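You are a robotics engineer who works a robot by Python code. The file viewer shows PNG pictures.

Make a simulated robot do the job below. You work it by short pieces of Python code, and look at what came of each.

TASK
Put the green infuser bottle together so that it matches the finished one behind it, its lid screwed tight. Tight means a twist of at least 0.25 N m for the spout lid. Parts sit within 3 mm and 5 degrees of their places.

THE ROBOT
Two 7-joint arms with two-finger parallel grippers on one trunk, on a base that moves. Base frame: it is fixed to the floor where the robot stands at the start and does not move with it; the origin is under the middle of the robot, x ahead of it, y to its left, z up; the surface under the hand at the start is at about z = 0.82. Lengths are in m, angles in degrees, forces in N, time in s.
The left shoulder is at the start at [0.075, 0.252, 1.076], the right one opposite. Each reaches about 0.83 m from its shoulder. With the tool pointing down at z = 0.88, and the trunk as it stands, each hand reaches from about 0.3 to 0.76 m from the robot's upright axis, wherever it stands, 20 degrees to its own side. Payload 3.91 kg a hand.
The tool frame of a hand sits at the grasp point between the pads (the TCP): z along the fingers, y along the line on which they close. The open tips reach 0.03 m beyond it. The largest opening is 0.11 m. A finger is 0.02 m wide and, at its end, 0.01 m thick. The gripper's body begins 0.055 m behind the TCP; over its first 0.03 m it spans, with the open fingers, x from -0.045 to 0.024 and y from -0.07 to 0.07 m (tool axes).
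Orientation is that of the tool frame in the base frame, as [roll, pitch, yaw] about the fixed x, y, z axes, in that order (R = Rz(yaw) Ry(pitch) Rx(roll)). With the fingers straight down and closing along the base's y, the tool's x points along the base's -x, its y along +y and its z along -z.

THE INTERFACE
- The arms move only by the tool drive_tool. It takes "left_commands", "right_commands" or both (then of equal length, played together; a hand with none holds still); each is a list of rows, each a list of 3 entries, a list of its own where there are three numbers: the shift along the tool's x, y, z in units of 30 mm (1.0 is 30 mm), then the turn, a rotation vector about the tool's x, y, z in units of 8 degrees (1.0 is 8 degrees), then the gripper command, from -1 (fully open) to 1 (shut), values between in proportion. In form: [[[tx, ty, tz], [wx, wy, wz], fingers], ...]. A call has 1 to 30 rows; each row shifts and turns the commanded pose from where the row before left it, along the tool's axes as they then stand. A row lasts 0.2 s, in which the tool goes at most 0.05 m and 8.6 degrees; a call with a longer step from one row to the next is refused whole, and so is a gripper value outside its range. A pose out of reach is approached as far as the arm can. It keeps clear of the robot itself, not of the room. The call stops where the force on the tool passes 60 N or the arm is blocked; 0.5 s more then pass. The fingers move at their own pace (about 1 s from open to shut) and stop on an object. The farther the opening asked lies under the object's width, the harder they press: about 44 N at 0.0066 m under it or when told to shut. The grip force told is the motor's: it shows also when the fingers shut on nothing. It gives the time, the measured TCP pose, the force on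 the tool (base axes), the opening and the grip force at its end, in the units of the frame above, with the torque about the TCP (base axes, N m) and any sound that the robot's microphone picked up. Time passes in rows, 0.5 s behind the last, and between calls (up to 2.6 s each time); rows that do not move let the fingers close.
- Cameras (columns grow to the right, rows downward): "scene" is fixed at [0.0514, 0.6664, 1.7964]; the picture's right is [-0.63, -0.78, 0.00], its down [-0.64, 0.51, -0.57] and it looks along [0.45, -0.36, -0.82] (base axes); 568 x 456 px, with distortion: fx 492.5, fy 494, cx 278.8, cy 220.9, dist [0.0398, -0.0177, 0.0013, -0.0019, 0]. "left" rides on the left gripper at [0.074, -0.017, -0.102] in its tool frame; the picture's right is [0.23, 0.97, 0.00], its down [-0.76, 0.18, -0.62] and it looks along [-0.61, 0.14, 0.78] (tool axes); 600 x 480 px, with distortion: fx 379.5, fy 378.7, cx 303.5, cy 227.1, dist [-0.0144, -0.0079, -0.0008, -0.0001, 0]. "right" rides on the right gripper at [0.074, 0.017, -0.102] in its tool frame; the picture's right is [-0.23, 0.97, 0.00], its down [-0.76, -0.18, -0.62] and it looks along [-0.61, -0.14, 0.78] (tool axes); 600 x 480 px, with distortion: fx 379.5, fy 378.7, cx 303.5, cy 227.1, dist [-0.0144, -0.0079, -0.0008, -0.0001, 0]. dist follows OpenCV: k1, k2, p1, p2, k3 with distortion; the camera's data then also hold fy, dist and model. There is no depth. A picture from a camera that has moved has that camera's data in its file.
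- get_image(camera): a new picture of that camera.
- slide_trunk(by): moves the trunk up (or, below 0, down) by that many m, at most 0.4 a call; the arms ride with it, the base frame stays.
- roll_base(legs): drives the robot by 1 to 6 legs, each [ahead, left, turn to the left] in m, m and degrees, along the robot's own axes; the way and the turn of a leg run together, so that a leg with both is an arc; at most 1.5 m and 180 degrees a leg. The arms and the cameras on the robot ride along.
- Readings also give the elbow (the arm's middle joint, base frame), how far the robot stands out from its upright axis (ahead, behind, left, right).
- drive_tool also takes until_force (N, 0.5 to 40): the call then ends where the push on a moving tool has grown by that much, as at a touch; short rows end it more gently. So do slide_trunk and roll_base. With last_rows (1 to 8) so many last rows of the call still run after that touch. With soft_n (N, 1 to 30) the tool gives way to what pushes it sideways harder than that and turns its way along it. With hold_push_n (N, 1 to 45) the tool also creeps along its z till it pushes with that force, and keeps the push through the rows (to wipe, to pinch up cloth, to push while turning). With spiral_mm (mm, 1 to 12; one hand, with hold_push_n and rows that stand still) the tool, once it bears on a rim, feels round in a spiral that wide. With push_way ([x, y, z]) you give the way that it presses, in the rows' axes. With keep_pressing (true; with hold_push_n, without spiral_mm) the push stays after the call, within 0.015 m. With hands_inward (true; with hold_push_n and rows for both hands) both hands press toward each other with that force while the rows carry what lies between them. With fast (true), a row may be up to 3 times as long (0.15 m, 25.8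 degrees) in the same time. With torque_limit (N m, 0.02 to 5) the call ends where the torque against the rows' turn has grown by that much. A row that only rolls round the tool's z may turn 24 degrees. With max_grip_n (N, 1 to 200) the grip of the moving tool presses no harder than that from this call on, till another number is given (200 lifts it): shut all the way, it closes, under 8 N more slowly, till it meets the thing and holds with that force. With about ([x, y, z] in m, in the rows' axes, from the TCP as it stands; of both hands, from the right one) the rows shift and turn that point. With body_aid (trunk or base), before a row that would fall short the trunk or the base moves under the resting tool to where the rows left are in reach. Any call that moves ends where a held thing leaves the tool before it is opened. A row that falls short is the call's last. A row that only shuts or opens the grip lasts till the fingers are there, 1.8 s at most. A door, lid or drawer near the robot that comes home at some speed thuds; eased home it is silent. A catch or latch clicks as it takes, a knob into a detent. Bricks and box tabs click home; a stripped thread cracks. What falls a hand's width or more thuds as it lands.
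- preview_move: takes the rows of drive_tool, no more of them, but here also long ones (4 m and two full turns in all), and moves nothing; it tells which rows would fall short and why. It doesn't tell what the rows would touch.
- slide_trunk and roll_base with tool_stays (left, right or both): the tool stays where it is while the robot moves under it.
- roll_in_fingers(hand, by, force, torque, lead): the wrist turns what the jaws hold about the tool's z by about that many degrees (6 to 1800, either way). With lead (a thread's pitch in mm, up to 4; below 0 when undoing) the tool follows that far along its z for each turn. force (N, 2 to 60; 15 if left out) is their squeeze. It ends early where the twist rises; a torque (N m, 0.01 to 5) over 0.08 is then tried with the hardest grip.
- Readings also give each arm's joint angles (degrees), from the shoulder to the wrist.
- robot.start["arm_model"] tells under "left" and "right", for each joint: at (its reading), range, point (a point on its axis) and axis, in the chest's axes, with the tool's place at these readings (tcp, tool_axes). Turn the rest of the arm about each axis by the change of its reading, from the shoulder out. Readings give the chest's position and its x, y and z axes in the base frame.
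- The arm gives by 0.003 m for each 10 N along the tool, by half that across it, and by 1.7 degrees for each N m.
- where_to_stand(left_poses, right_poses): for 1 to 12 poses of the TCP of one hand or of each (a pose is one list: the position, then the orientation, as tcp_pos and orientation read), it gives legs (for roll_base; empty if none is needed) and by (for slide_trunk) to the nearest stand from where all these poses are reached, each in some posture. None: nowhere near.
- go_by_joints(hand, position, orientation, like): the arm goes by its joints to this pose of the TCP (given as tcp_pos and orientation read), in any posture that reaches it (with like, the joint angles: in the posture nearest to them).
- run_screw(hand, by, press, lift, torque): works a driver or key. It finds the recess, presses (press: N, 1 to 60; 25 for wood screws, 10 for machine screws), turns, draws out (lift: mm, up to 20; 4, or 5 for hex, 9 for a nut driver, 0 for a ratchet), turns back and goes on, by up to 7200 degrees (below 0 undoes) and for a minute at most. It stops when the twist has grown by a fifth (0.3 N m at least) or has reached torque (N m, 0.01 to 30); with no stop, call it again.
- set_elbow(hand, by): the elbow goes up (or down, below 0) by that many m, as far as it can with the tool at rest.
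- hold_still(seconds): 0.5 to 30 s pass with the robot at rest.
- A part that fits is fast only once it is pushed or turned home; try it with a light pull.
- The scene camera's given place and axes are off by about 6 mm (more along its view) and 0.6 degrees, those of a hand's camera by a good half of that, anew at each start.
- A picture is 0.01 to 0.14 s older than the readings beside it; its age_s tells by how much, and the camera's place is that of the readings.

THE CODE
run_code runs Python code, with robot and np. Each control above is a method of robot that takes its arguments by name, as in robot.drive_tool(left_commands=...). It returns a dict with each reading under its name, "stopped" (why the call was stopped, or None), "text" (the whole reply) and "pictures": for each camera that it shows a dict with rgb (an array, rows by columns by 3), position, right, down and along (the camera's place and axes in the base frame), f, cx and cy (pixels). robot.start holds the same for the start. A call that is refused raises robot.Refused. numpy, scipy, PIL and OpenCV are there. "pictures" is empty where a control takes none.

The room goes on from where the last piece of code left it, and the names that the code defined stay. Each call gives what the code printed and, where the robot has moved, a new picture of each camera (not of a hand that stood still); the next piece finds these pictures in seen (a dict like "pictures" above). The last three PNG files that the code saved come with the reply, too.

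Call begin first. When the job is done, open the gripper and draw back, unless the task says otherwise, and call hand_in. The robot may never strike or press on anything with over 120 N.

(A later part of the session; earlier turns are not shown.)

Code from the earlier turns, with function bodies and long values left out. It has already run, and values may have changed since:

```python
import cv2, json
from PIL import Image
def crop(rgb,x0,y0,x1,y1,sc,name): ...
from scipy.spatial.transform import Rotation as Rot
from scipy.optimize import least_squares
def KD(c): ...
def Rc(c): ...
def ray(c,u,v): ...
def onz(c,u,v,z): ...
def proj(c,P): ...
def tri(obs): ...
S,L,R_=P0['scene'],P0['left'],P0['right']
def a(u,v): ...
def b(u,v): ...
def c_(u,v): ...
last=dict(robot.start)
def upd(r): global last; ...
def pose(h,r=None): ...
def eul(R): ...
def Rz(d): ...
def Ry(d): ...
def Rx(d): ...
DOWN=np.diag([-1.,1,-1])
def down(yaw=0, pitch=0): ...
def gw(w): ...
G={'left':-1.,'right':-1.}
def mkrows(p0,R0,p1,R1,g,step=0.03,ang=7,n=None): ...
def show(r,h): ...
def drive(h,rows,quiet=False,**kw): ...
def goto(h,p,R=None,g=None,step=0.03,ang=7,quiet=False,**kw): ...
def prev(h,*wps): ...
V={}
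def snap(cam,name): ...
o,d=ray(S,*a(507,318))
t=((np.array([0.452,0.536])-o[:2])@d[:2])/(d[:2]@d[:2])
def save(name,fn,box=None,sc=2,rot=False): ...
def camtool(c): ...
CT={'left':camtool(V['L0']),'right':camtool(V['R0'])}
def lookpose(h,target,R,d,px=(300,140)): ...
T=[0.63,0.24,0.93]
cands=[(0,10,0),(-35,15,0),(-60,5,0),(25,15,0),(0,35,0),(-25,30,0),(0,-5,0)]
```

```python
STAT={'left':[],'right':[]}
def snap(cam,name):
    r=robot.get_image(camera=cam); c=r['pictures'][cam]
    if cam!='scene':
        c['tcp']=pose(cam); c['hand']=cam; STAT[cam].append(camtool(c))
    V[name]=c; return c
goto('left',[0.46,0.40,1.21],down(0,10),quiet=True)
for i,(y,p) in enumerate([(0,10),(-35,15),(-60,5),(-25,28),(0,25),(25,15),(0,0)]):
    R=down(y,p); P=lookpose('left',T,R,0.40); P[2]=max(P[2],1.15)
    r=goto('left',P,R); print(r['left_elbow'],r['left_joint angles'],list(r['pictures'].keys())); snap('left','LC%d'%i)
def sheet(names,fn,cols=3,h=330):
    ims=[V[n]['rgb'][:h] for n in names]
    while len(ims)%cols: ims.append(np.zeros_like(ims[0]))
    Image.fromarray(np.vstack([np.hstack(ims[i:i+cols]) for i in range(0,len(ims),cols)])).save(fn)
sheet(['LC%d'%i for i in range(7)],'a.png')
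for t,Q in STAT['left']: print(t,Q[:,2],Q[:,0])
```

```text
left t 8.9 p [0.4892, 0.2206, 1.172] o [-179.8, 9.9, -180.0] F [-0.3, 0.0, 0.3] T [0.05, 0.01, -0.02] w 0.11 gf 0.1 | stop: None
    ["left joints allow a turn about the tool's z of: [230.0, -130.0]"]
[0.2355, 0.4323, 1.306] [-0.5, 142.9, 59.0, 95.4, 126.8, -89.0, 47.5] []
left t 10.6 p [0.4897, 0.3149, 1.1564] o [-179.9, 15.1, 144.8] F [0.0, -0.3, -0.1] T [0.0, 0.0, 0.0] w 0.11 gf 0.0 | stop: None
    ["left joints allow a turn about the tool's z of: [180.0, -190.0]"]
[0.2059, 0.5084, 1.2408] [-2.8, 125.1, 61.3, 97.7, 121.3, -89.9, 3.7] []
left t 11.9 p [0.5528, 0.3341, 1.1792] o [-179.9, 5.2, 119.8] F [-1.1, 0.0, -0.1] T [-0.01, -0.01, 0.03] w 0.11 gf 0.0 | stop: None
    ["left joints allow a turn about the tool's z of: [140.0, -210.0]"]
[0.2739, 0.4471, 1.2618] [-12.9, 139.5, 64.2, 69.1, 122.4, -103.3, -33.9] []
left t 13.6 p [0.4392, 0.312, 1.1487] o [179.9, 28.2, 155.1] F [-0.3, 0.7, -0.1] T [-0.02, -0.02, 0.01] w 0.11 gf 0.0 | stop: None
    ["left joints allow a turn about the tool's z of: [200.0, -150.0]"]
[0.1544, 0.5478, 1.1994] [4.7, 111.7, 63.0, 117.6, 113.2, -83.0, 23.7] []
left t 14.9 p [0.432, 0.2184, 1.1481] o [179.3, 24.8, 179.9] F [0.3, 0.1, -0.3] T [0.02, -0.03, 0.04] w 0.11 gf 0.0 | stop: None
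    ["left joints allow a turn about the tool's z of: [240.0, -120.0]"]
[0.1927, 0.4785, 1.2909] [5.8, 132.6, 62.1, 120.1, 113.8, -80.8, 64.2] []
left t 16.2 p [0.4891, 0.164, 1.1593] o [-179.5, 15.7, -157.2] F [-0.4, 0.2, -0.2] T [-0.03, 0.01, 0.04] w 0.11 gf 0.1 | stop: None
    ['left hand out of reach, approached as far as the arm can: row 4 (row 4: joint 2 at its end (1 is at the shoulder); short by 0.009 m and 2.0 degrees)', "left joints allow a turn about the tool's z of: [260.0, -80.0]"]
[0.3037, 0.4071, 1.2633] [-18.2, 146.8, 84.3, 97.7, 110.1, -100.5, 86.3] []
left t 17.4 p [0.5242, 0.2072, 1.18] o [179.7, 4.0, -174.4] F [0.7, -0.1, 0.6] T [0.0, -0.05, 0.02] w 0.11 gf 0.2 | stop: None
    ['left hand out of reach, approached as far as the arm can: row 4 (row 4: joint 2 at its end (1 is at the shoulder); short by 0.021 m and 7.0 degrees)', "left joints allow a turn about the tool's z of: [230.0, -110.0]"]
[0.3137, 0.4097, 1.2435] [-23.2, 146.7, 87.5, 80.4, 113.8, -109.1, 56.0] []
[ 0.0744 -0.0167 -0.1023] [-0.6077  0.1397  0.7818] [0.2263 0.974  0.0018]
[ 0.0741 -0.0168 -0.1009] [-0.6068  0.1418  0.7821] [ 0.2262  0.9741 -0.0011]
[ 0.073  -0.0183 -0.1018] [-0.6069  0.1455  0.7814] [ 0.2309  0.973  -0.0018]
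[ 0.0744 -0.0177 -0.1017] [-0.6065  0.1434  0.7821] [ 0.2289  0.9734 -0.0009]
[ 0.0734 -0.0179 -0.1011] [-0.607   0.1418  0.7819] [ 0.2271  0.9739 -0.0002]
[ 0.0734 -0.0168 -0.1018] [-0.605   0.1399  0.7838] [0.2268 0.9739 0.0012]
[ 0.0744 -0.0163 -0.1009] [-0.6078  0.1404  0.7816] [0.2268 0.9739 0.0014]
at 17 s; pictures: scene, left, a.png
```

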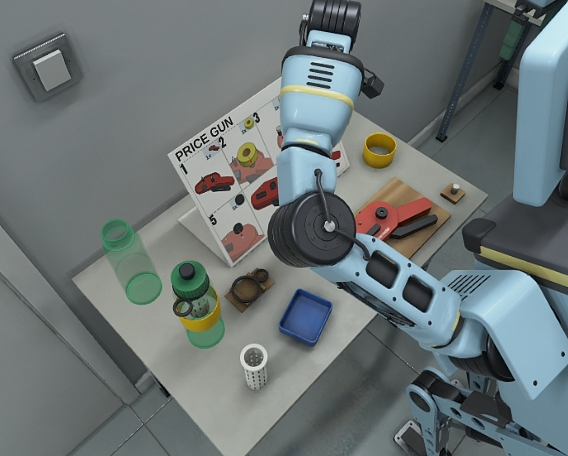

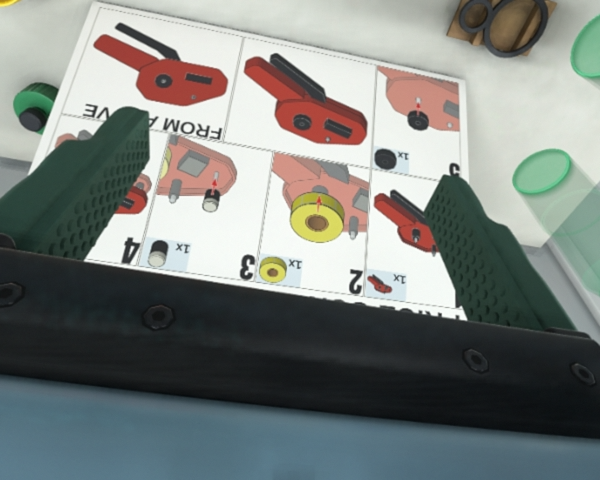

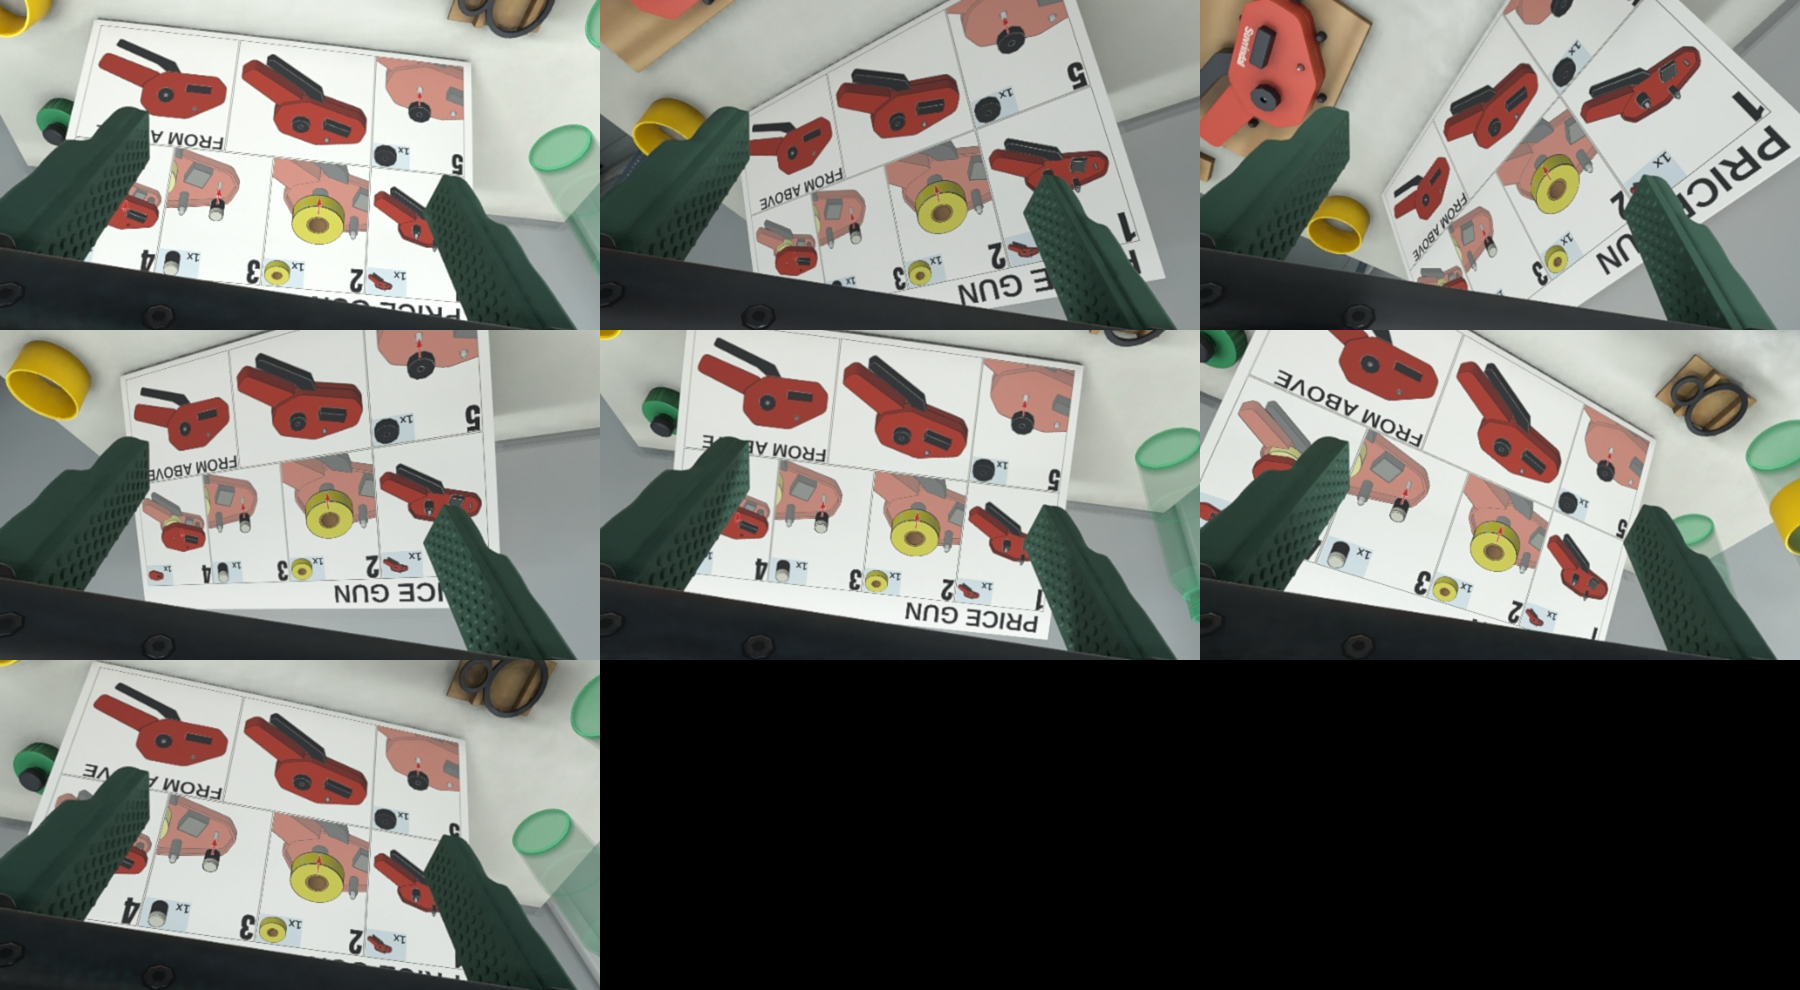

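```python
goto('left',[0.46,0.36,1.21],down(0,10)); r=goto('left',[0.33,0.50,1.22],down(0,0)); print(r['left_elbow'],r['left_joint angles'])
T2=[0.65,0.14,0.93]
r=goto('right',[0.45,-0.10,1.2],down(0,10)); print(r['right_elbow'],r['right_joint angles'])
for i,(y,p) in enumerate([(0,10),(35,15),(60,5),(25,28),(0,25),(-15,15),(15,0)]):
    R=down(y,p); P=lookpose('right',T2,R,0.38); P[2]=max(P[2],1.13)
    r=goto('right',P,R); print(r['right_elbow'],r['right_joint angles']); snap('right','RC%d'%i)
sheet(['RC%d'%i for i in range(7)],'a.png')
```

```text
left t 19.1 p [0.4578, 0.3602, 1.2083] o [-180.0, 10.1, -179.8] F [-0.2, 0.3, -0.4] T [-0.01, -0.03, 0.0] w 0.11 gf 0.0 | stop: None
    ["left joints allow a turn about the tool's z of: [210.0, -150.0]"]
left t 21.0 p [0.331, 0.5002, 1.2221] o [-179.8, 0.2, 179.8] F [-0.2, -0.3, -0.4] T [-0.01, 0.0, 0.03] w 0.11 gf 0.0 | stop: None
    ["left joints allow a turn about the tool's z of: [180.0, -180.0]"]
[0.0525, 0.5203, 1.2761] [45.9, 126.0, 11.0, 91.7, 129.0, -112.3, 8.3]
right t 22.2 p [0.4494, -0.1004, 1.2006] o [180.0, 9.6, -180.0] F [-0.3, -0.4, -0.5] T [-0.02, -0.01, 0.02] w 0.11 gf 0.0 | stop: None
    ["right joints allow a turn about the tool's z of: [280.0, -60.0]"]
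[0.307, -0.3737, 1.2865] [162.7, 26.0, -88.7, 92.3, -60.3, 103.2, -109.8]
right t 24.2 p [0.5068, 0.1039, 1.1606] o [-179.6, 10.0, 180.0] F [-0.1, 0.3, -0.1] T [0.02, 0.02, 0.01] w 0.11 gf 0.1 | stop: None
    ["right hand out of reach, approached as far as the arm can: row 8 (row 8: the arm would meet the robot's body; short by 0.007 m and 0.0 degrees)", "right joints allow a turn about the tool's z of: [90.0, 0.0]"]
[0.3366, -0.1548, 1.2583] [156.2, -11.3, -91.2, 52.3, -66.9, 100.0, -114.6]
right t 25.8 p [0.5175, 0.0758, 1.1454] o [179.7, 15.7, -145.0] F [-0.2, -1.1, -0.5] T [-0.03, -0.01, -0.03] w 0.11 gf 0.1 | stop: None
    ["right joints allow a turn about the tool's z of: [320.0, -30.0]"]
[0.3618, -0.231, 1.2467] [151.5, 1.3, -87.3, 69.8, -71.4, 90.0, -143.8]
right t 27.0 p [0.5572, 0.0665, 1.155] o [-179.8, 8.2, -128.6] F [-0.5, 0.0, -0.7] T [0.01, -0.01, 0.0] w 0.11 gf 0.0 | stop: None
    ['right hand out of reach, approached as far as the arm can: row 3 (row 3: joint 7 at its end (1 is at the shoulder); short by 0.006 m and 3.0 degrees)', "right joints allow a turn about the tool's z of: [340.0, 0.0]"]
[0.3736, -0.1788, 1.2028] [143.4, -8.0, -71.6, 46.3, -85.0, 107.4, -172.5]
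right t 28.5 p [0.4693, 0.0803, 1.1314] o [-180.0, 28.6, -155.0] F [-0.2, -0.7, 0.2] T [0.04, 0.03, 0.0] w 0.11 gf 0.1 | stop: None
    ["right joints allow a turn about the tool's z of: [290.0, -50.0]"]
[0.3858, -0.2504, 1.1949] [140.5, 4.5, -71.6, 93.5, -95.7, 96.4, -115.3]
right t 29.5 p [0.4697, 0.1364, 1.1305] o [-180.0, 25.6, -172.1] F [0.9, 0.6, 0.4] T [-0.01, -0.04, 0.03] w 0.11 gf 0.0 | stop: None
    ["right hand out of reach, approached as far as the arm can: row 3 (row 3: the arm would meet the robot's body; short by 0.005 m and 2.0 degrees)", "right joints allow a turn about the tool's z of: [20.0, -70.0]"]
[0.3692, -0.1681, 1.2111] [144.5, -9.3, -74.9, 76.9, -95.5, 101.1, -101.9]
right t 29.8 p [0.4698, 0.1364, 1.1305] o [179.9, 25.6, -172.0] F [0.2, -0.9, 0.0] T [-0.01, 0.01, 0.02] w 0.11 gf 0.1 | stop: None
    ["right hand out of reach, approached as far as the arm can: row 1 (row 1: the arm would meet the robot's body; short by 0.02 m and 6.0 degrees)", "right joints allow a turn about the tool's z of: [20.0, -70.0]"]
[0.3705, -0.1686, 1.2103] [144.5, -9.2, -74.9, 77.0, -95.6, 101.0, -102.0]
right t 31.2 p [0.4925, 0.138, 1.1403] o [-180.0, 19.5, -170.3] F [-0.5, 0.8, 0.2] T [0.02, 0.02, -0.01] w 0.11 gf 0.0 | stop: None
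    ["right hand out of reach, approached as far as the arm can: row 2 (row 2: the arm would meet the robot's body; short by 0.025 m and 7.0 degrees)", "right joints allow a turn about the tool's z of: [180.0, -10.0]"]
[0.3422, -0.1618, 1.2534] [155.0, -10.6, -88.8, 64.1, -75.8, 91.8, -113.6]
at 31 s; pictures: scene, right, left, a.png
```

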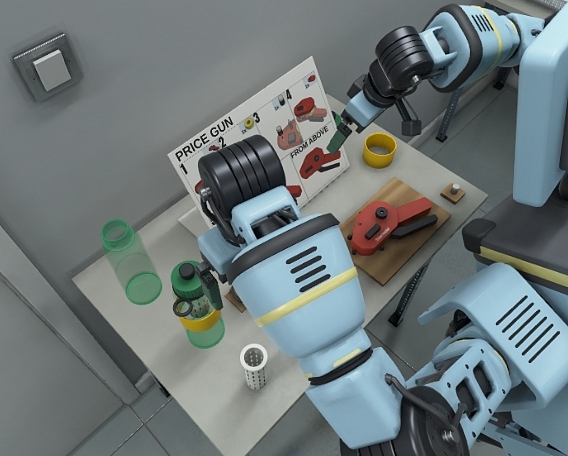

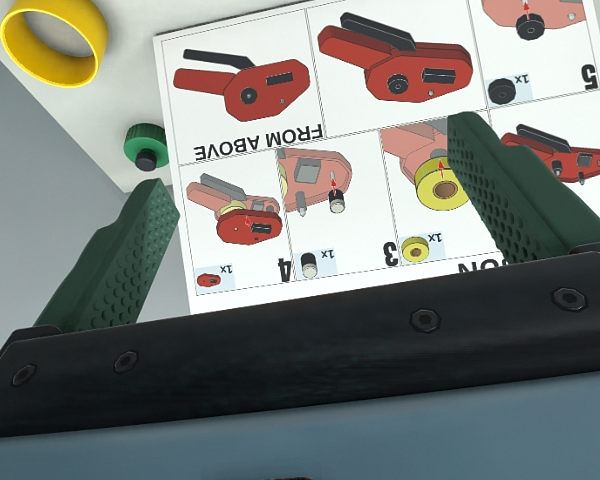

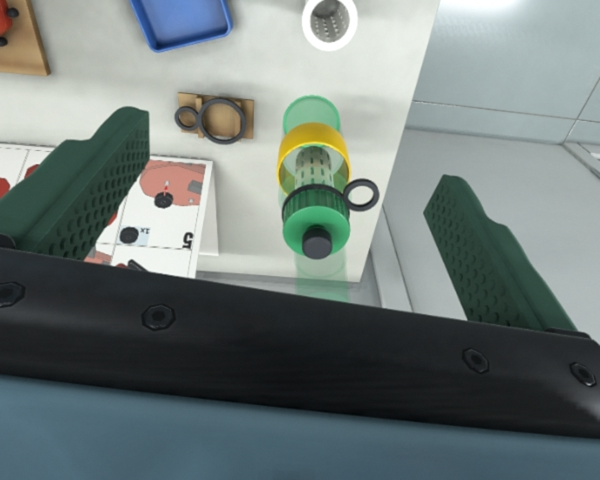

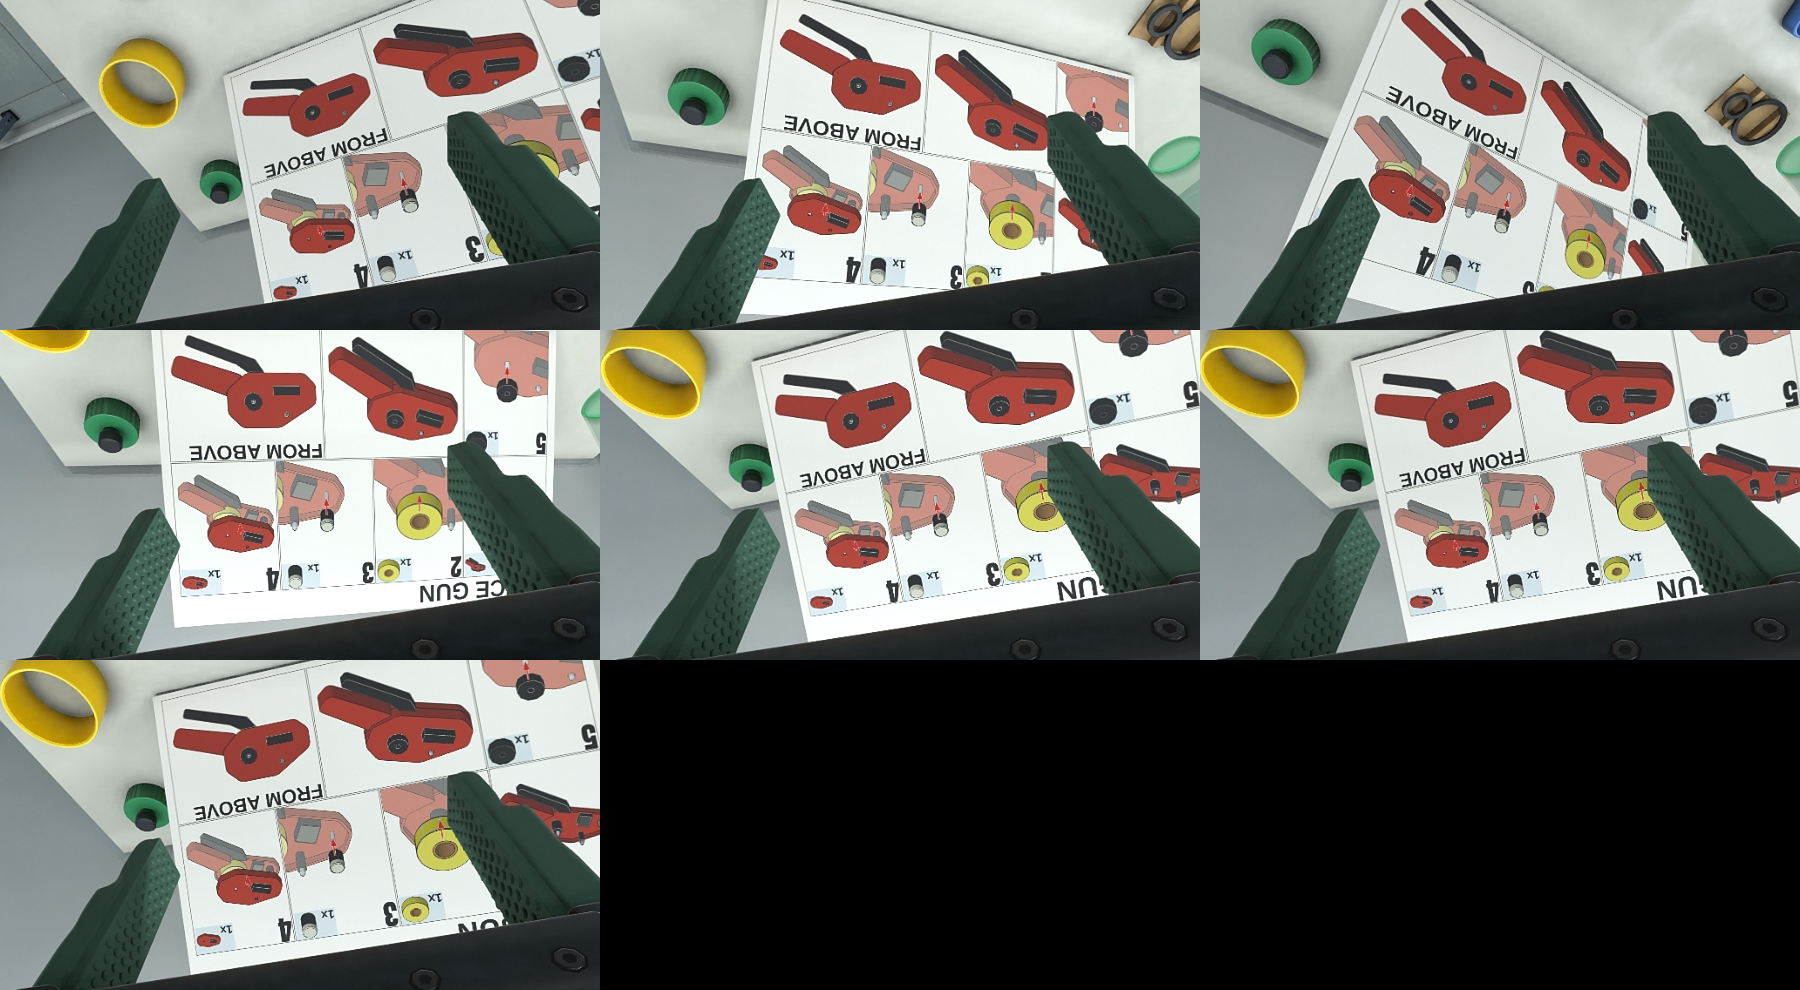

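```python
V['S1']=seen['scene']
# rough card frame
A,e=tri([(V['LC0'],97,19),(V['LC3'],121,47),(V['RC0'],225,75),(V['RC6'],154,35)]);print(A,e)
B,e=tri([(V['LC0'],470,65),(V['LC4'],482,37),(V['LC5'],454,111),(V['RC1'],534,77)]);print(B,e)
C,e=tri([(V['LC1'],565,278),(V['LC3'],503,277),(V['LC4'],447,309),(V['L2'],141,262)]);print(C,e)
ex=(A-B)/np.linalg.norm(A-B); ey=(B-C)-((B-C)@ex)*ex; Hc=np.linalg.norm(ey); ey/=Hc; Wc=np.linalg.norm(A-B); print(Wc,Hc,ex,ey)
res=0.0007
gx,gy=np.meshgrid(np.arange(0,Wc,res),np.arange(0,Hc,res))
PW=C+gx[...,None]*ex+gy[...,None]*ey
def handmask(h):
    m=np.full((480,600),255,np.uint8)
    if h=='left': polys=[[(0,190),(62,134),(90,132),(115,101),(153,103),(156,160),(92,255),(425,305),(419,210),(441,169),(470,174),(492,213),(512,220),(562,316),(600,322),(600,480),(0,480)]]
    else: polys=[[(0,335),(30,320),(90,228),(114,215),(134,177),(165,172),(186,215),(143,316),(500,260),(442,165),(442,110),(480,106),(503,138),(533,141),(600,205),(600,480),(0,480)]]
    cv2.fillPoly(m,[np.array(p,np.int32) for p in polys],0); return m
def rect(c):
    uv=proj(c,PW.reshape(-1,3)).reshape(*gx.shape,2).astype(np.float32)
    im=cv2.remap(c['rgb'],uv[...,0],uv[...,1],cv2.INTER_CUBIC)
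    m=handmask(c['hand']) if 'hand' in c else np.full(c['rgb'].shape[:2],255,np.uint8)
    return im,cv2.remap(m,uv[...,0],uv[...,1],cv2.INTER_NEAREST,borderValue=0)
names=['LC%d'%i for i in range(7)]+['RC%d'%i for i in (0,1,2,3,4,6)]
for n,h in (('L0','left'),('L1','left'),('L2','left'),('R0','right')): V[n]['hand']=h
names+=['L1','L2','R0']
RE={n:rect(V[n]) for n in names}
ims=[RE[n][0][::2,::2] for n in names]
Image.fromarray(np.vstack([np.hstack(ims[i:i+4]) for i in range(0,16,4)])).save('a.png')
```

```text
[0.5992 0.0042 0.8326] [array([ 1.7, -0.5]), array([0.3, 0.7]), array([-1.1, -0.7]), array([-0.4,  1.2])]
[0.5516 0.4135 0.8275] [array([-0.6, -0.9]), array([0.2, 1.1]), array([1.6, 0.2]), array([-1.6,  0.3])]
[0.6993 0.4345 1.0859] [array([-0.7, -0.7]), array([-1.5,  1.4]), array([0.4, 0.5]), array([ 1.5, -1. ])]
0.4120237648076175 0.2983536355326037 [ 0.1155 -0.9932  0.0124] [-0.4951 -0.0684 -0.8661]
at 31 s; pictures: a.png
```

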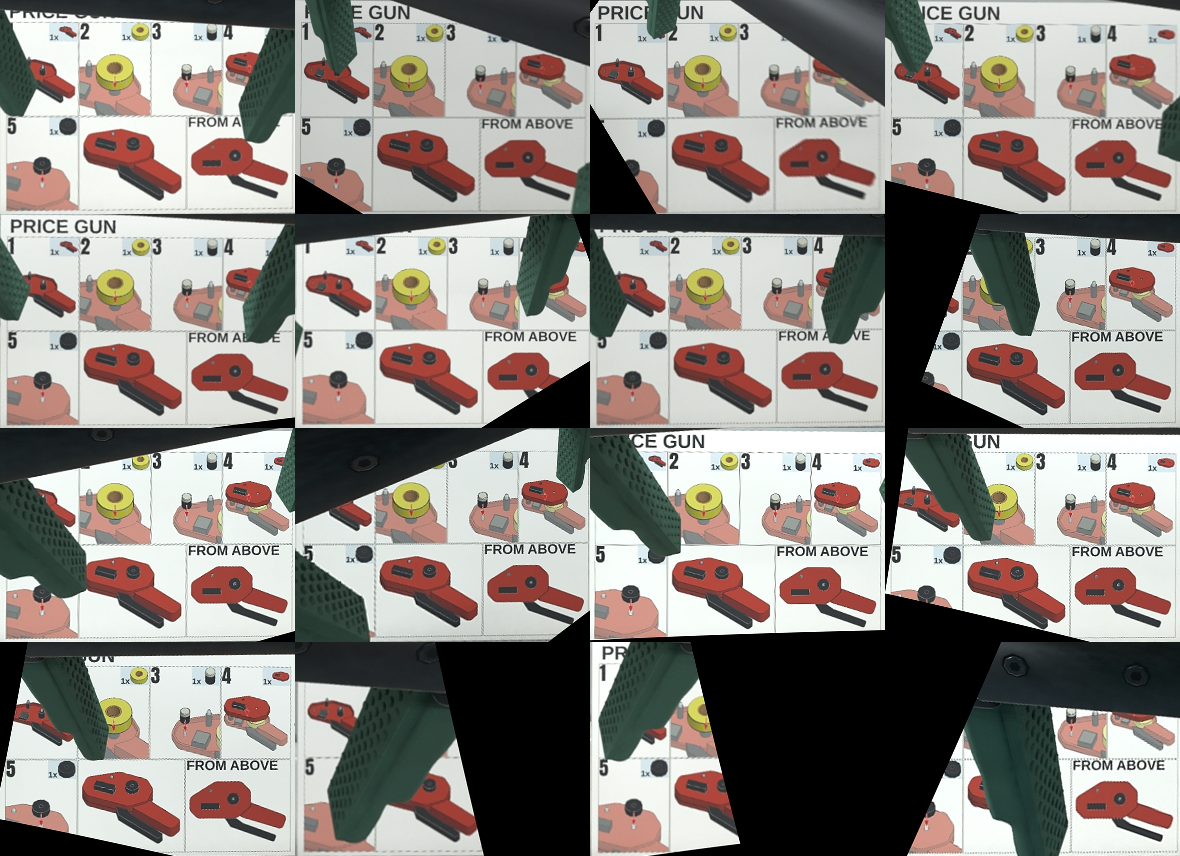

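```python
def gray(im): return cv2.GaussianBlur(cv2.cvtColor(im,cv2.COLOR_RGB2GRAY).astype(np.float32),(0,0),1.2)
RE['S1']=rect(V['S1'])
GR={n:gray(RE[n][0]) for n in RE}
hw=16; sr=14
feats=[]
for ref in ('LC3','RC3','LC5','LC1'):
    m=cv2.erode(RE[ref][1],np.ones((2*hw+5,2*hw+5),np.uint8)); b_=hw+sr+1; m[:b_]=0;m[-b_:]=0;m[:,:b_]=0;m[:,-b_:]=0
    for f in feats: cv2.circle(m,(f[1],f[2]),22,0,-1)
    pts=cv2.goodFeaturesToTrack(GR[ref],80,0.06,22,mask=m,blockSize=15)
    if pts is not None: feats+=[(ref,int(p[0,0]),int(p[0,1])) for p in pts]
obs=[]
for j,(ref,x,y) in enumerate(feats):
    t=GR[ref][y-hw:y+hw+1,x-hw:x+hw+1]
    for n in RE:
        w=GR[n][y-hw-sr:y+hw+sr+1,x-hw-sr:x+hw+sr+1]
        m=cv2.matchTemplate(w,t,cv2.TM_CCOEFF_NORMED); _,mx,_,(i,k)=cv2.minMaxLoc(m)
        if mx<(0.93 if n!='S1' else 0.88) or i in(0,2*sr) or k in(0,2*sr): continue
        X,Y=x+i-sr,y+k-sr
        if RE[n][1][Y-hw:Y+hw+1,X-hw:X+hw+1].min()==0: continue
        dx=0.5*(m[k,i-1]-m[k,i+1])/(m[k,i-1]-2*m[k,i]+m[k,i+1]); dy=0.5*(m[k-1,i]-m[k+1,i])/(m[k-1,i]-2*m[k,i]+m[k+1,i])
        obs.append((j,n,*proj(V[n],C+(X+dx)*res*ex+(Y+dy)*res*ey)[0]))
print(len(feats),len(obs),{n:sum(o[1]==n for o in obs) for n in RE})
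def corr(c,d):
    R=Rc(c).T; c2=dict(c); R2=R@Rot.from_rotvec(d[3:]).as_matrix()
    c2['position']=np.array(c['position'])+R@d[:3]; c2['right'],c2['down'],c2['along']=R2[:,0],R2[:,1],R2[:,2]; return c2
byv={n:np.array([(o[0],o[2],o[3]) for o in obs if o[1]==n]) for n in RE}; byv={n:v for n,v in byv.items() if len(v)>2}
uv0=np.array([(f[1]*res,f[2]*res) for f in feats]); ez=np.cross(ex,ey)
def resid(x,ret=False):
    D={'left':x[:6],'right':x[6:12],'scene':x[12:18]}; uv=uv0+x[21:].reshape(-1,2)
    Pts=C+uv[:,:1]*ex+uv[:,1:]*ey+(x[18]+x[19]*uv[:,:1]+x[20]*uv[:,1:])*ez
    out={}
    for n,v in byv.items():
        out[n]=(proj(corr(V[n],D[V[n].get('hand','scene')]),Pts[v[:,0].astype(int)])-v[:,1:])
    if ret: return out
    pri=np.r_[x[0:3]/0.003,x[3:6]/0.006,x[6:9]/0.003,x[9:12]/0.006,x[12:15]/0.008,x[15:18]/0.01,x[21:]/0.05]*0.3
    return np.r_[np.concatenate([o.ravel() for o in out.values()]),pri]
sol=least_squares(resid,np.zeros(21+2*len(feats)),loss='soft_l1',f_scale=0.3,x_scale=0.001)
for k,i in (('left',0),('right',6),('scene',12)): print(k,sol.x[i:i+3]*1000,np.degrees(sol.x[i+3:i+6]))
for n,o in resid(sol.x,True).items(): print(n,len(o),o.mean(0),o.std(0))
```

```text
75 778 {'LC0': 53, 'LC1': 56, 'LC2': 52, 'LC3': 71, 'LC4': 64, 'LC5': 54, 'LC6': 52, 'RC0': 43, 'RC1': 45, 'RC2': 52, 'RC3': 56, 'RC4': 54, 'RC6': 55, 'L1': 4, 'L2': 14, 'R0': 17, 'S1': 36}
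left [1.5379 1.3242 3.8679] [0.0767 0.1721 0.0901]
right [-0.2719  0.4082  1.2406] [-0.0668  0.1489  0.1265]
scene [-4.6016 -4.6516 -0.8946] [-0.3248 -0.3205 -0.0444]
LC0 53 [-0.2546 -0.5902] [0.1756 0.1551]
LC1 56 [0.0744 0.0059] [0.3008 0.482 ]
LC2 52 [ 0.2456 -0.1983] [0.2015 0.1666]
LC3 71 [-0.0289  0.1412] [0.1255 0.1214]
LC4 64 [0.0839 0.0354] [0.1278 0.1042]
LC5 54 [0.0896 0.608 ] [0.1224 0.2605]
LC6 52 [-0.1606  0.0377] [0.1245 0.1051]
RC0 43 [-0.1497  0.1722] [0.2025 0.1762]
RC1 45 [-0.0373 -0.0932] [0.22   0.1595]
RC2 52 [0.7132 0.051 ] [0.1578 0.2096]
RC3 56 [-1.3547 -0.3239] [0.2977 0.2271]
RC4 54 [ 0.2988 -0.0729] [0.2016 0.13  ]
RC6 55 [-0.1473  0.3449] [0.1696 0.1754]
L1 4 [ 0.8192 -0.5146] [0.1897 0.0727]
L2 14 [-0.1615 -0.5117] [0.1745 0.0995]
R0 17 [ 0.5933 -0.1344] [0.1048 0.0853]
S1 36 [ 0.1283 -0.1232] [0.8123 0.7927]
at 31 s; pictures: none, as the robot has not moved
```

```python
DC={'left':sol.x[:6].copy(),'right':sol.x[6:12].copy(),'scene':sol.x[12:18].copy()}
def W(n): return corr(V[n],DC[V[n].get('hand','scene')])
for h in('left','right'):
    print(h,np.mean([t for t,Q in STAT[h]],0),np.std([t for t,Q in STAT[h]],0),np.mean([Q for t,Q in STAT[h]],0))
AM=robot.start['arm_model']
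def fk(h,q,chest=None):
    m=AM[h]; R=np.eye(3);t=np.zeros(3);pts=[]
    for i in range(7):
        p=R@np.array(m['point'][i])+t; ax=R@np.array(m['axis'][i]); ax/=np.linalg.norm(ax); pts.append(p)
        Ri=Rot.from_rotvec(ax*np.radians(q[i]-m['at'][i])).as_matrix(); R=Ri@R; t=Ri@(t-p)+p
    p=R@np.array(m['tcp'])+t; Rt=R@np.array(m['tool_axes']).T
    cp,cR=chest or (np.array(last['chest position']),np.array(last['chest axes']).T)
    return cp+cR@p,cR@Rt,np.array(pts)@cR.T+cp
for h in('left','right'):
    p,R,pts=fk(h,last[h+'_joint angles']); print(p,eul(R),last[h+'_tcp_pos'],last[h+'_orientation'],pts[3],last[h+'_elbow'])
print(last['text'])
print('lid',tri([(W('RC1'),92,108),(W('RC2'),77,65),(W('RC3'),110,112),(W('R1'),429,225)]))
goto('right',[0.48,-0.03,1.15],down(10,15))
r=goto('right',[0.52,-0.10,1.03],down(5,5)); print(r['right_elbow'],r['right_joint angles']); snap('right','RS0')
save('RS0','a.png',(130,0,480,330),3)
```

```text
left [ 0.0739 -0.0172 -0.1015] [0.0006 0.0007 0.0005] [[ 0.2276 -0.7616 -0.6068]
 [ 0.9738  0.178   0.1418]
 [ 0.     -0.6232  0.7821]]
right [ 0.0737  0.0176 -0.1008] [0.001  0.0006 0.0004] [[-0.2271 -0.7616 -0.607 ]
 [ 0.9739 -0.1782 -0.1409]
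 [-0.0008 -0.6231  0.7821]]
[0.3293 0.5009 1.2211] [-179.9419   -0.0398  179.8428] [0.3299, 0.4992, 1.2223] [-179.9, -0.1, 179.8] [0.0521 0.5187 1.2766] [0.0542, 0.5177, 1.2774]
[0.492  0.1386 1.1395] [-179.9453   19.4288 -170.4131] [0.4925, 0.138, 1.1403] [-180.0, 19.5, -170.3] [ 0.341  -0.1601  1.2532] [0.3422, -0.1618, 1.2534]
time_s: 31.2
left_tcp_pos: [0.3299, 0.4992, 1.2223]
left_orientation: [-179.9, -0.1, 179.8]
left_contact_force: [0.7, -0.2, 0.0]
left_torque: [0.0, -0.04, 0.0]
left_width: 0.11
left_grasp_force: 0.1
left_joint angles: [45.8, 126.1, 11.2, 91.5, 129.0, -112.4, 8.3]
left_elbow: [0.0542, 0.5177, 1.2774]
right_tcp_pos: [0.4925, 0.138, 1.1403]
right_orientation: [-180.0, 19.5, -170.3]
right_contact_force: [-0.5, 0.8, 0.2]
right_torque: [0.02, 0.02, -0.01]
right_width: 0.11
right_grasp_force: 0.0
right_joint angles: [155.0, -10.6, -88.8, 64.1, -75.8, 91.8, -113.6]
right_elbow: [0.3422, -0.1618, 1.2534]
right hand out of reach, approached as far as the arm can: row 2 (row 2: the arm would meet the robot's body; short by 0.025 m and 7.0 degrees)
right joints allow a turn about the tool's z of: [180.0, -10.0]
trunk travel left (down, up): [-0.34, 0.174]
robot x, y, heading: [-0.0014, 0.0013, -0.2]
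stands out: [0.522, 0.309, 0.588, 0.316]
chest position: [0.0564, 0.0012, 1.0852]
chest axes: [[0.8535, 0.0001, -0.5211], [0.0, 1.0, 0.0002], [0.5211, -0.0001, 0.8535]]
lid (array([ 0.7558, -0.0598,  0.8497]), [array([0.6, 2.7]), array([ 0.2, -1.1]), array([-2.3, -3.8]), array([1.2, 1.3])])
right t 32.8 p [0.4786, -0.0316, 1.1517] o [-179.6, 14.9, -170.0] F [0.5, -0.4, -0.1] T [0.02, -0.01, -0.03] w 0.11 gf 0.0 | stop: None
    ["right joints allow a turn about the tool's z of: [290.0, -60.0]"]
right t 34.3 p [0.5211, -0.099, 1.0286] o [179.9, 4.8, -174.9] F [0.2, -0.4, 0.3] T [0.0, -0.03, 0.02] w 0.11 gf 0.0 | stop: None
    ["right joints allow a turn about the tool's z of: [300.0, -50.0]"]
[0.3677, -0.3754, 1.1835] [141.9, 26.7, -93.2, 94.8, -75.5, 92.2, -117.1]
at 34 s; pictures: scene, right, a.png
```

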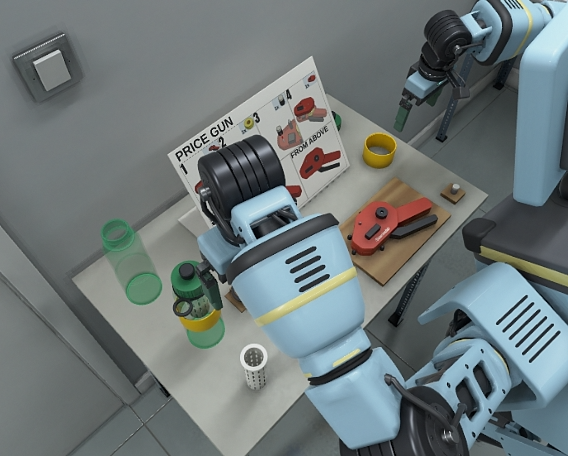

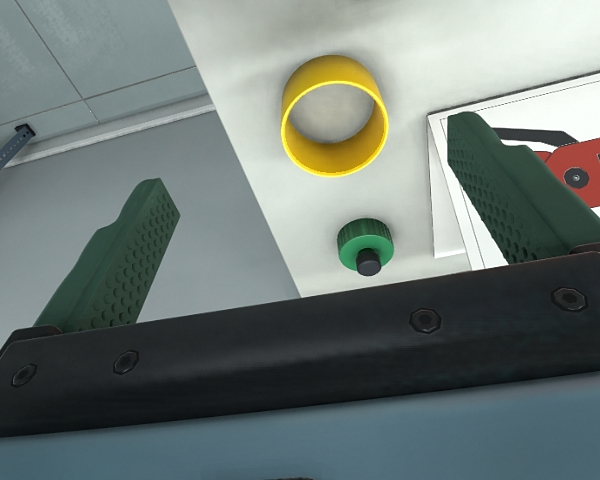

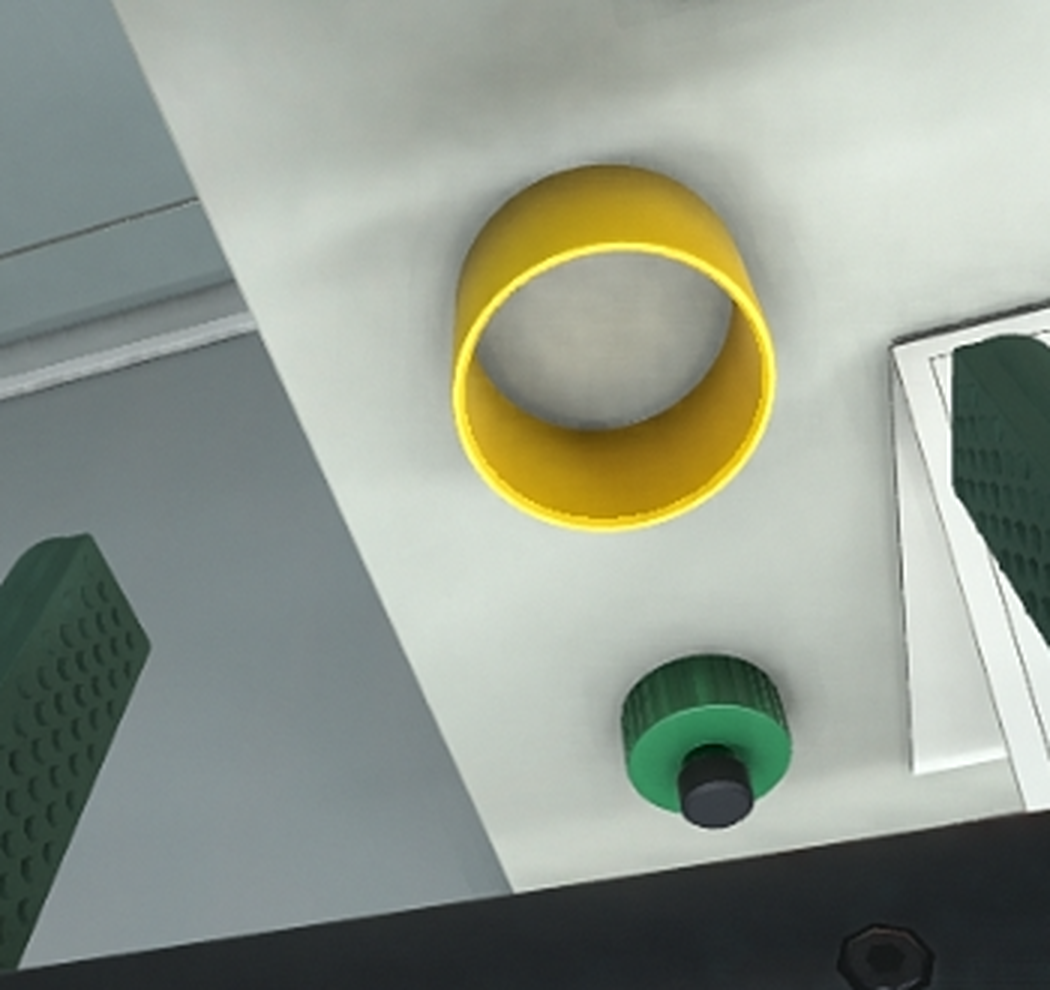

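```python
from scipy.ndimage import map_coordinates
TN={'left':np.array([0.074,-0.0173,-0.1015]),'right':np.array([0.074,0.0173,-0.1015])}
def circ(p,th,ax=None):
    c=np.array(p[:3]); 
    if ax is None: u,v=np.array([1.,0,0]),np.array([0,1.,0])
    else:
        ax=np.array(ax)/np.linalg.norm(ax); u=np.array([1.,0,0])-ax[0]*ax; u/=np.linalg.norm(u); v=np.cross(ax,u)
    return c+p[3]*(np.cos(th)[:,None]*u+np.sin(th)[:,None]*v)
def edges(c,p,th,sr,feat=None,sign=0,ax=None):
    uv=proj(c,circ(p,th,ax)); t=proj(c,circ(p,th+0.01,ax))-uv; n=np.c_[t[:,1],-t[:,0]]; n/=np.linalg.norm(n,axis=1)[:,None]
    n*=np.sign(np.sum(n*(uv-proj(c,p[:3])),1))[:,None]
    im=c['rgb'].astype(np.float32)
    im=im if feat is None else feat(im)[...,None]
    im=cv2.GaussianBlur(im,(0,0),0.6).reshape(*im.shape)
    s=np.arange(-sr-0.5,sr+0.51,0.125); X=uv[:,None,:]+s[None,:,None]*n[:,None,:]
    pr=np.stack([map_coordinates(im[...,k],[X[...,1],X[...,0]],order=3,mode='nearest') for k in range(im.shape[2])],-1)
    g=pr[:,8:]-pr[:,:-8]; s=s[4:-4]
    g=np.linalg.norm(g,axis=2) if sign==0 else sign*g.sum(2)
    k=g.argmax(1); gm=g.max(1); ok=(k>0)&(k<len(s)-1)&(uv[:,0]>3)&(uv[:,1]>3)&(uv[:,0]<im.shape[1]-4)&(uv[:,1]<im.shape[0]-4)&(gm>3)
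    return th[ok],(uv+s[k][:,None]*n)[ok],n[ok]
def arc(c,p,which):
    a0=np.arctan2(c['position'][1]-p[1],c['position'][0]-p[0])
    if which=='all': lo,hi=-180,176
    elif which=='near': lo,hi=-70,70
    elif which=='far': lo,hi=110,250
    else: lo,hi=which
    return a0+np.radians(np.arange(lo,hi+1,4))
def fitc(views,p0,fix=(),srs=(5,3,2,1.5),feat=None,sign=0,mask=True,lab=''):
    p=np.array(p0,float); free=[i for i in range(4) if i not in fix]
    views=[(v,'all') if isinstance(v,str) else v for v in views]
    for sr in srs:
        E=[]
        for n,wh in views:
            c=W(n); th,uv,nn=edges(c,p,arc(c,p,wh),sr,feat,sign)
            if mask and 'hand' in c and c.get('open',True):
                ok=handmask(c['hand'])[uv[:,1].astype(int).clip(0,479),uv[:,0].astype(int).clip(0,599)]>0; th,uv,nn=th[ok],uv[ok],nn[ok]
            if len(th): E.append((c,th,uv,nn))
        def f(x):
            q=p.copy(); q[free]=x
            return np.concatenate([np.sum((proj(c,circ(q,th))-uv)*nn,1) for c,th,uv,nn in E])
        s=least_squares(f,p[free],loss='cauchy',f_scale=0.4,x_scale=0.001); p[free]=s.x
    print(lab,'circle',p,'n',len(s.fun),'med',round(float(np.median(abs(s.fun))),2)); return p
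def overlay(n,circles,fn=None,box=None,sc=4,pad=25,pts=()):
    c=W(n); th=np.radians(np.arange(0,360,6)); U=[proj(c,circ(p,th)) for p in circles]
    H,Wd=c['rgb'].shape[:2]
    if box is None:
        al=np.vstack(U); box=(max(0,int(al[:,0].min()-pad)),max(0,int(al[:,1].min()-pad)),min(Wd,int(al[:,0].max()+pad)),min(H,int(al[:,1].max()+pad)))
    x0,y0,x1,y1=box
    im=np.array(Image.fromarray(c['rgb'][y0:y1,x0:x1]).resize((int((x1-x0)*sc),int((y1-y0)*sc)),Image.LANCZOS))
    cols=[(255,0,0),(0,0,255),(255,0,255),(0,255,255),(255,128,0),(0,0,0),(255,255,255)]
    for i,u in enumerate(U):
        for q in u: cv2.circle(im,(int(round((q[0]-x0+.5)*sc-.5)),int(round((q[1]-y0+.5)*sc-.5))),1,cols[i%7],-1)
    for P in pts:
        q=proj(c,P)[0]; cv2.drawMarker(im,(int((q[0]-x0+.5)*sc),int((q[1]-y0+.5)*sc)),(255,0,0),cv2.MARKER_CROSS,12,1)
    if fn: Image.fromarray(im).save(fn)
    return im
def side(ims,fn):
    H=max(i.shape[0] for i in ims); Image.fromarray(np.hstack([np.pad(i,((0,H-i.shape[0]),(0,4),(0,0))) for i in ims])).save(fn)
V['R0']['hand']=V['R1']['hand']='right'
yel=lambda im:(im[...,0]+im[...,1])/2-im[...,2]
P,e=tri([(W('RS0'),334.5,128.5),(W('RC0'),141,90),(W('R1'),411,137.5),(W('R0'),281.5,183)]);print(P,e)
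sl_top=fitc([(n,'far') for n in('RS0','RC0','R1','R0','RC6')],[*P,0.037],feat=yel,sign=-1,lab='sleeve top outer')
sl_in=fitc([(n,(-45,45)) for n in('RS0','RC0','R1','R0','RC6')],[*sl_top[:3],sl_top[3]-0.002],fix=(0,1,2),feat=yel,sign=1,srs=(2,1.5),lab='sleeve top inner')
sl_bot=fitc([(n,'near') for n in('RS0','RC0','R1','R0')],[*sl_top[:2],0.828,sl_top[3]],fix=(0,1,3),feat=yel,sign=-1,lab='sleeve bottom')
side([overlay(n,[sl_top,sl_in,sl_bot]) for n in('RS0','RC0','R0')],'a.png')
print('wheel',onz(W('S1'),408,436,0.15),'leg',onz(W('S1'),393,322,0.0))
for P in ([0.755,-0.06,0.85],[0.575,-0.075,0.88]):
    print(robot.where_to_stand(right_poses=[P+[180,0,180],[P[0],P[1],P[2]+0.1,180,0,180]])['text'])
```

```text
[ 0.5823 -0.0783  0.867 ] [array([ 1.6, -1.7]), array([-1.2,  1.9]), array([-1. ,  1.3]), array([ 1. , -1.5])]
sleeve top outer circle [ 0.5842 -0.0795  0.8701  0.0395] n 168 med 0.14
sleeve top inner circle [ 0.5842 -0.0795  0.8701  0.0376] n 103 med 0.23
sleeve bottom circle [ 0.5842 -0.0795  0.8217  0.0395] n 144 med 0.25
wheel [0.0657 0.1556 0.15  ] leg [ 0.3822 -0.1482  0.    ]
legs: [[0.15, 0.075, 0.0], [0.0, 0.0, 15.0]]
by: 0.0
legs: [[0.075, 0.0, 0.0]]
by: 0.0
at 34 s; pictures: scene, a.png
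```

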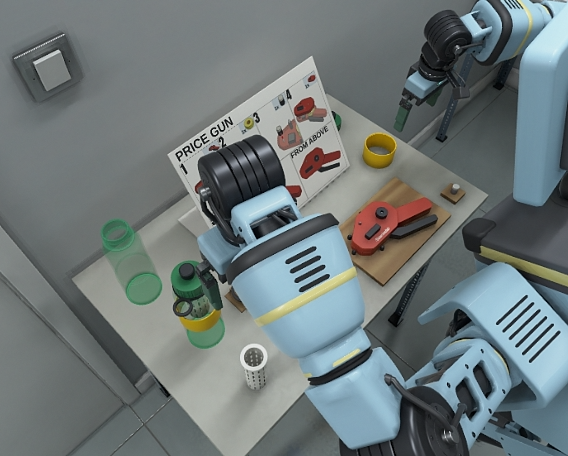

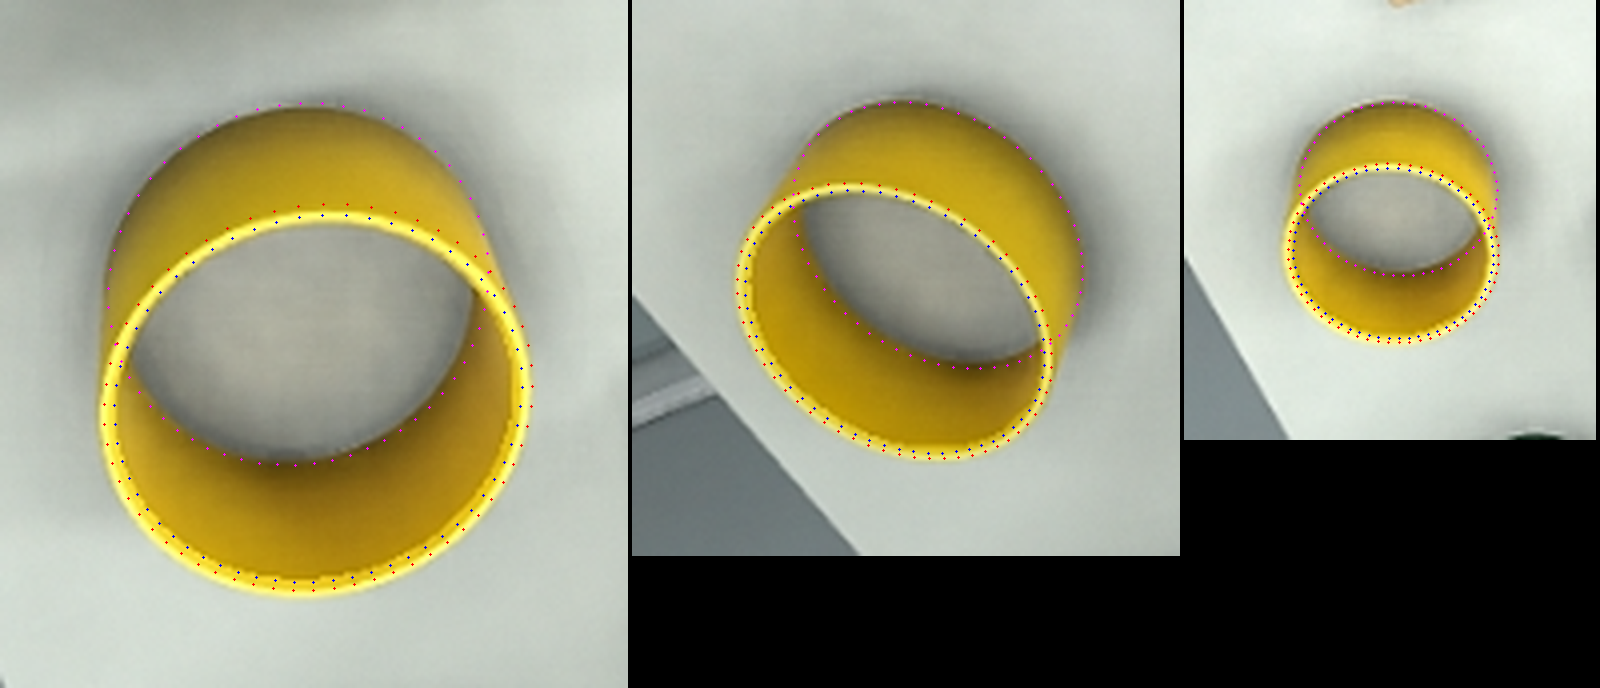

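```python
r=goto('left',[0.22,0.62,1.2],down(50,10)); print(r['left_elbow'],r['left_joint angles']); snap('left','LA0')
r=goto('left',[0.18,0.68,1.2],down(95,15)); print(r['left_elbow'],r['left_joint angles']); snap('left','LA1')
r=goto('left',[0.12,0.72,1.15],down(130,10)); print(r['left_elbow'],r['left_joint angles']); snap('left','LA2')
side([V[n]['rgb'][::-1,::-1] for n in('LA0','LA1','LA2')],'a.png')
```

```text
left t 36.3 p [0.2207, 0.6199, 1.2008] o [-179.8, 10.4, -129.9] F [-0.6, 0.7, -0.3] T [0.03, 0.0, -0.02] w 0.11 gf 0.1 | stop: None
    ["left joints allow a turn about the tool's z of: [210.0, -140.0]"]
[-0.0633, 0.496, 1.2566] [75.7, 135.0, -25.4, 94.5, 119.4, -103.2, 32.9]
left t 38.1 p [0.1795, 0.6784, 1.1969] o [179.9, 15.0, -84.8] F [0.4, 0.2, -1.0] T [-0.01, 0.0, 0.05] w 0.11 gf 0.0 | stop: None
    ["left joints allow a turn about the tool's z of: [240.0, -110.0]"]
[-0.062, 0.4853, 1.2765] [72.4, 139.2, -32.6, 89.3, 112.1, -101.5, 65.9]
left t 39.7 p [0.1222, 0.7197, 1.1521] o [179.9, 10.1, -50.2] F [1.0, -1.2, 0.5] T [-0.03, 0.02, -0.02] w 0.11 gf 0.0 | stop: None
    ["left joints allow a turn about the tool's z of: [260.0, -90.0]"]
[-0.0706, 0.4831, 1.2715] [74.0, 139.3, -46.3, 83.1, 113.1, -100.9, 88.5]
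at 40 s; pictures: scene, left, a.png
```

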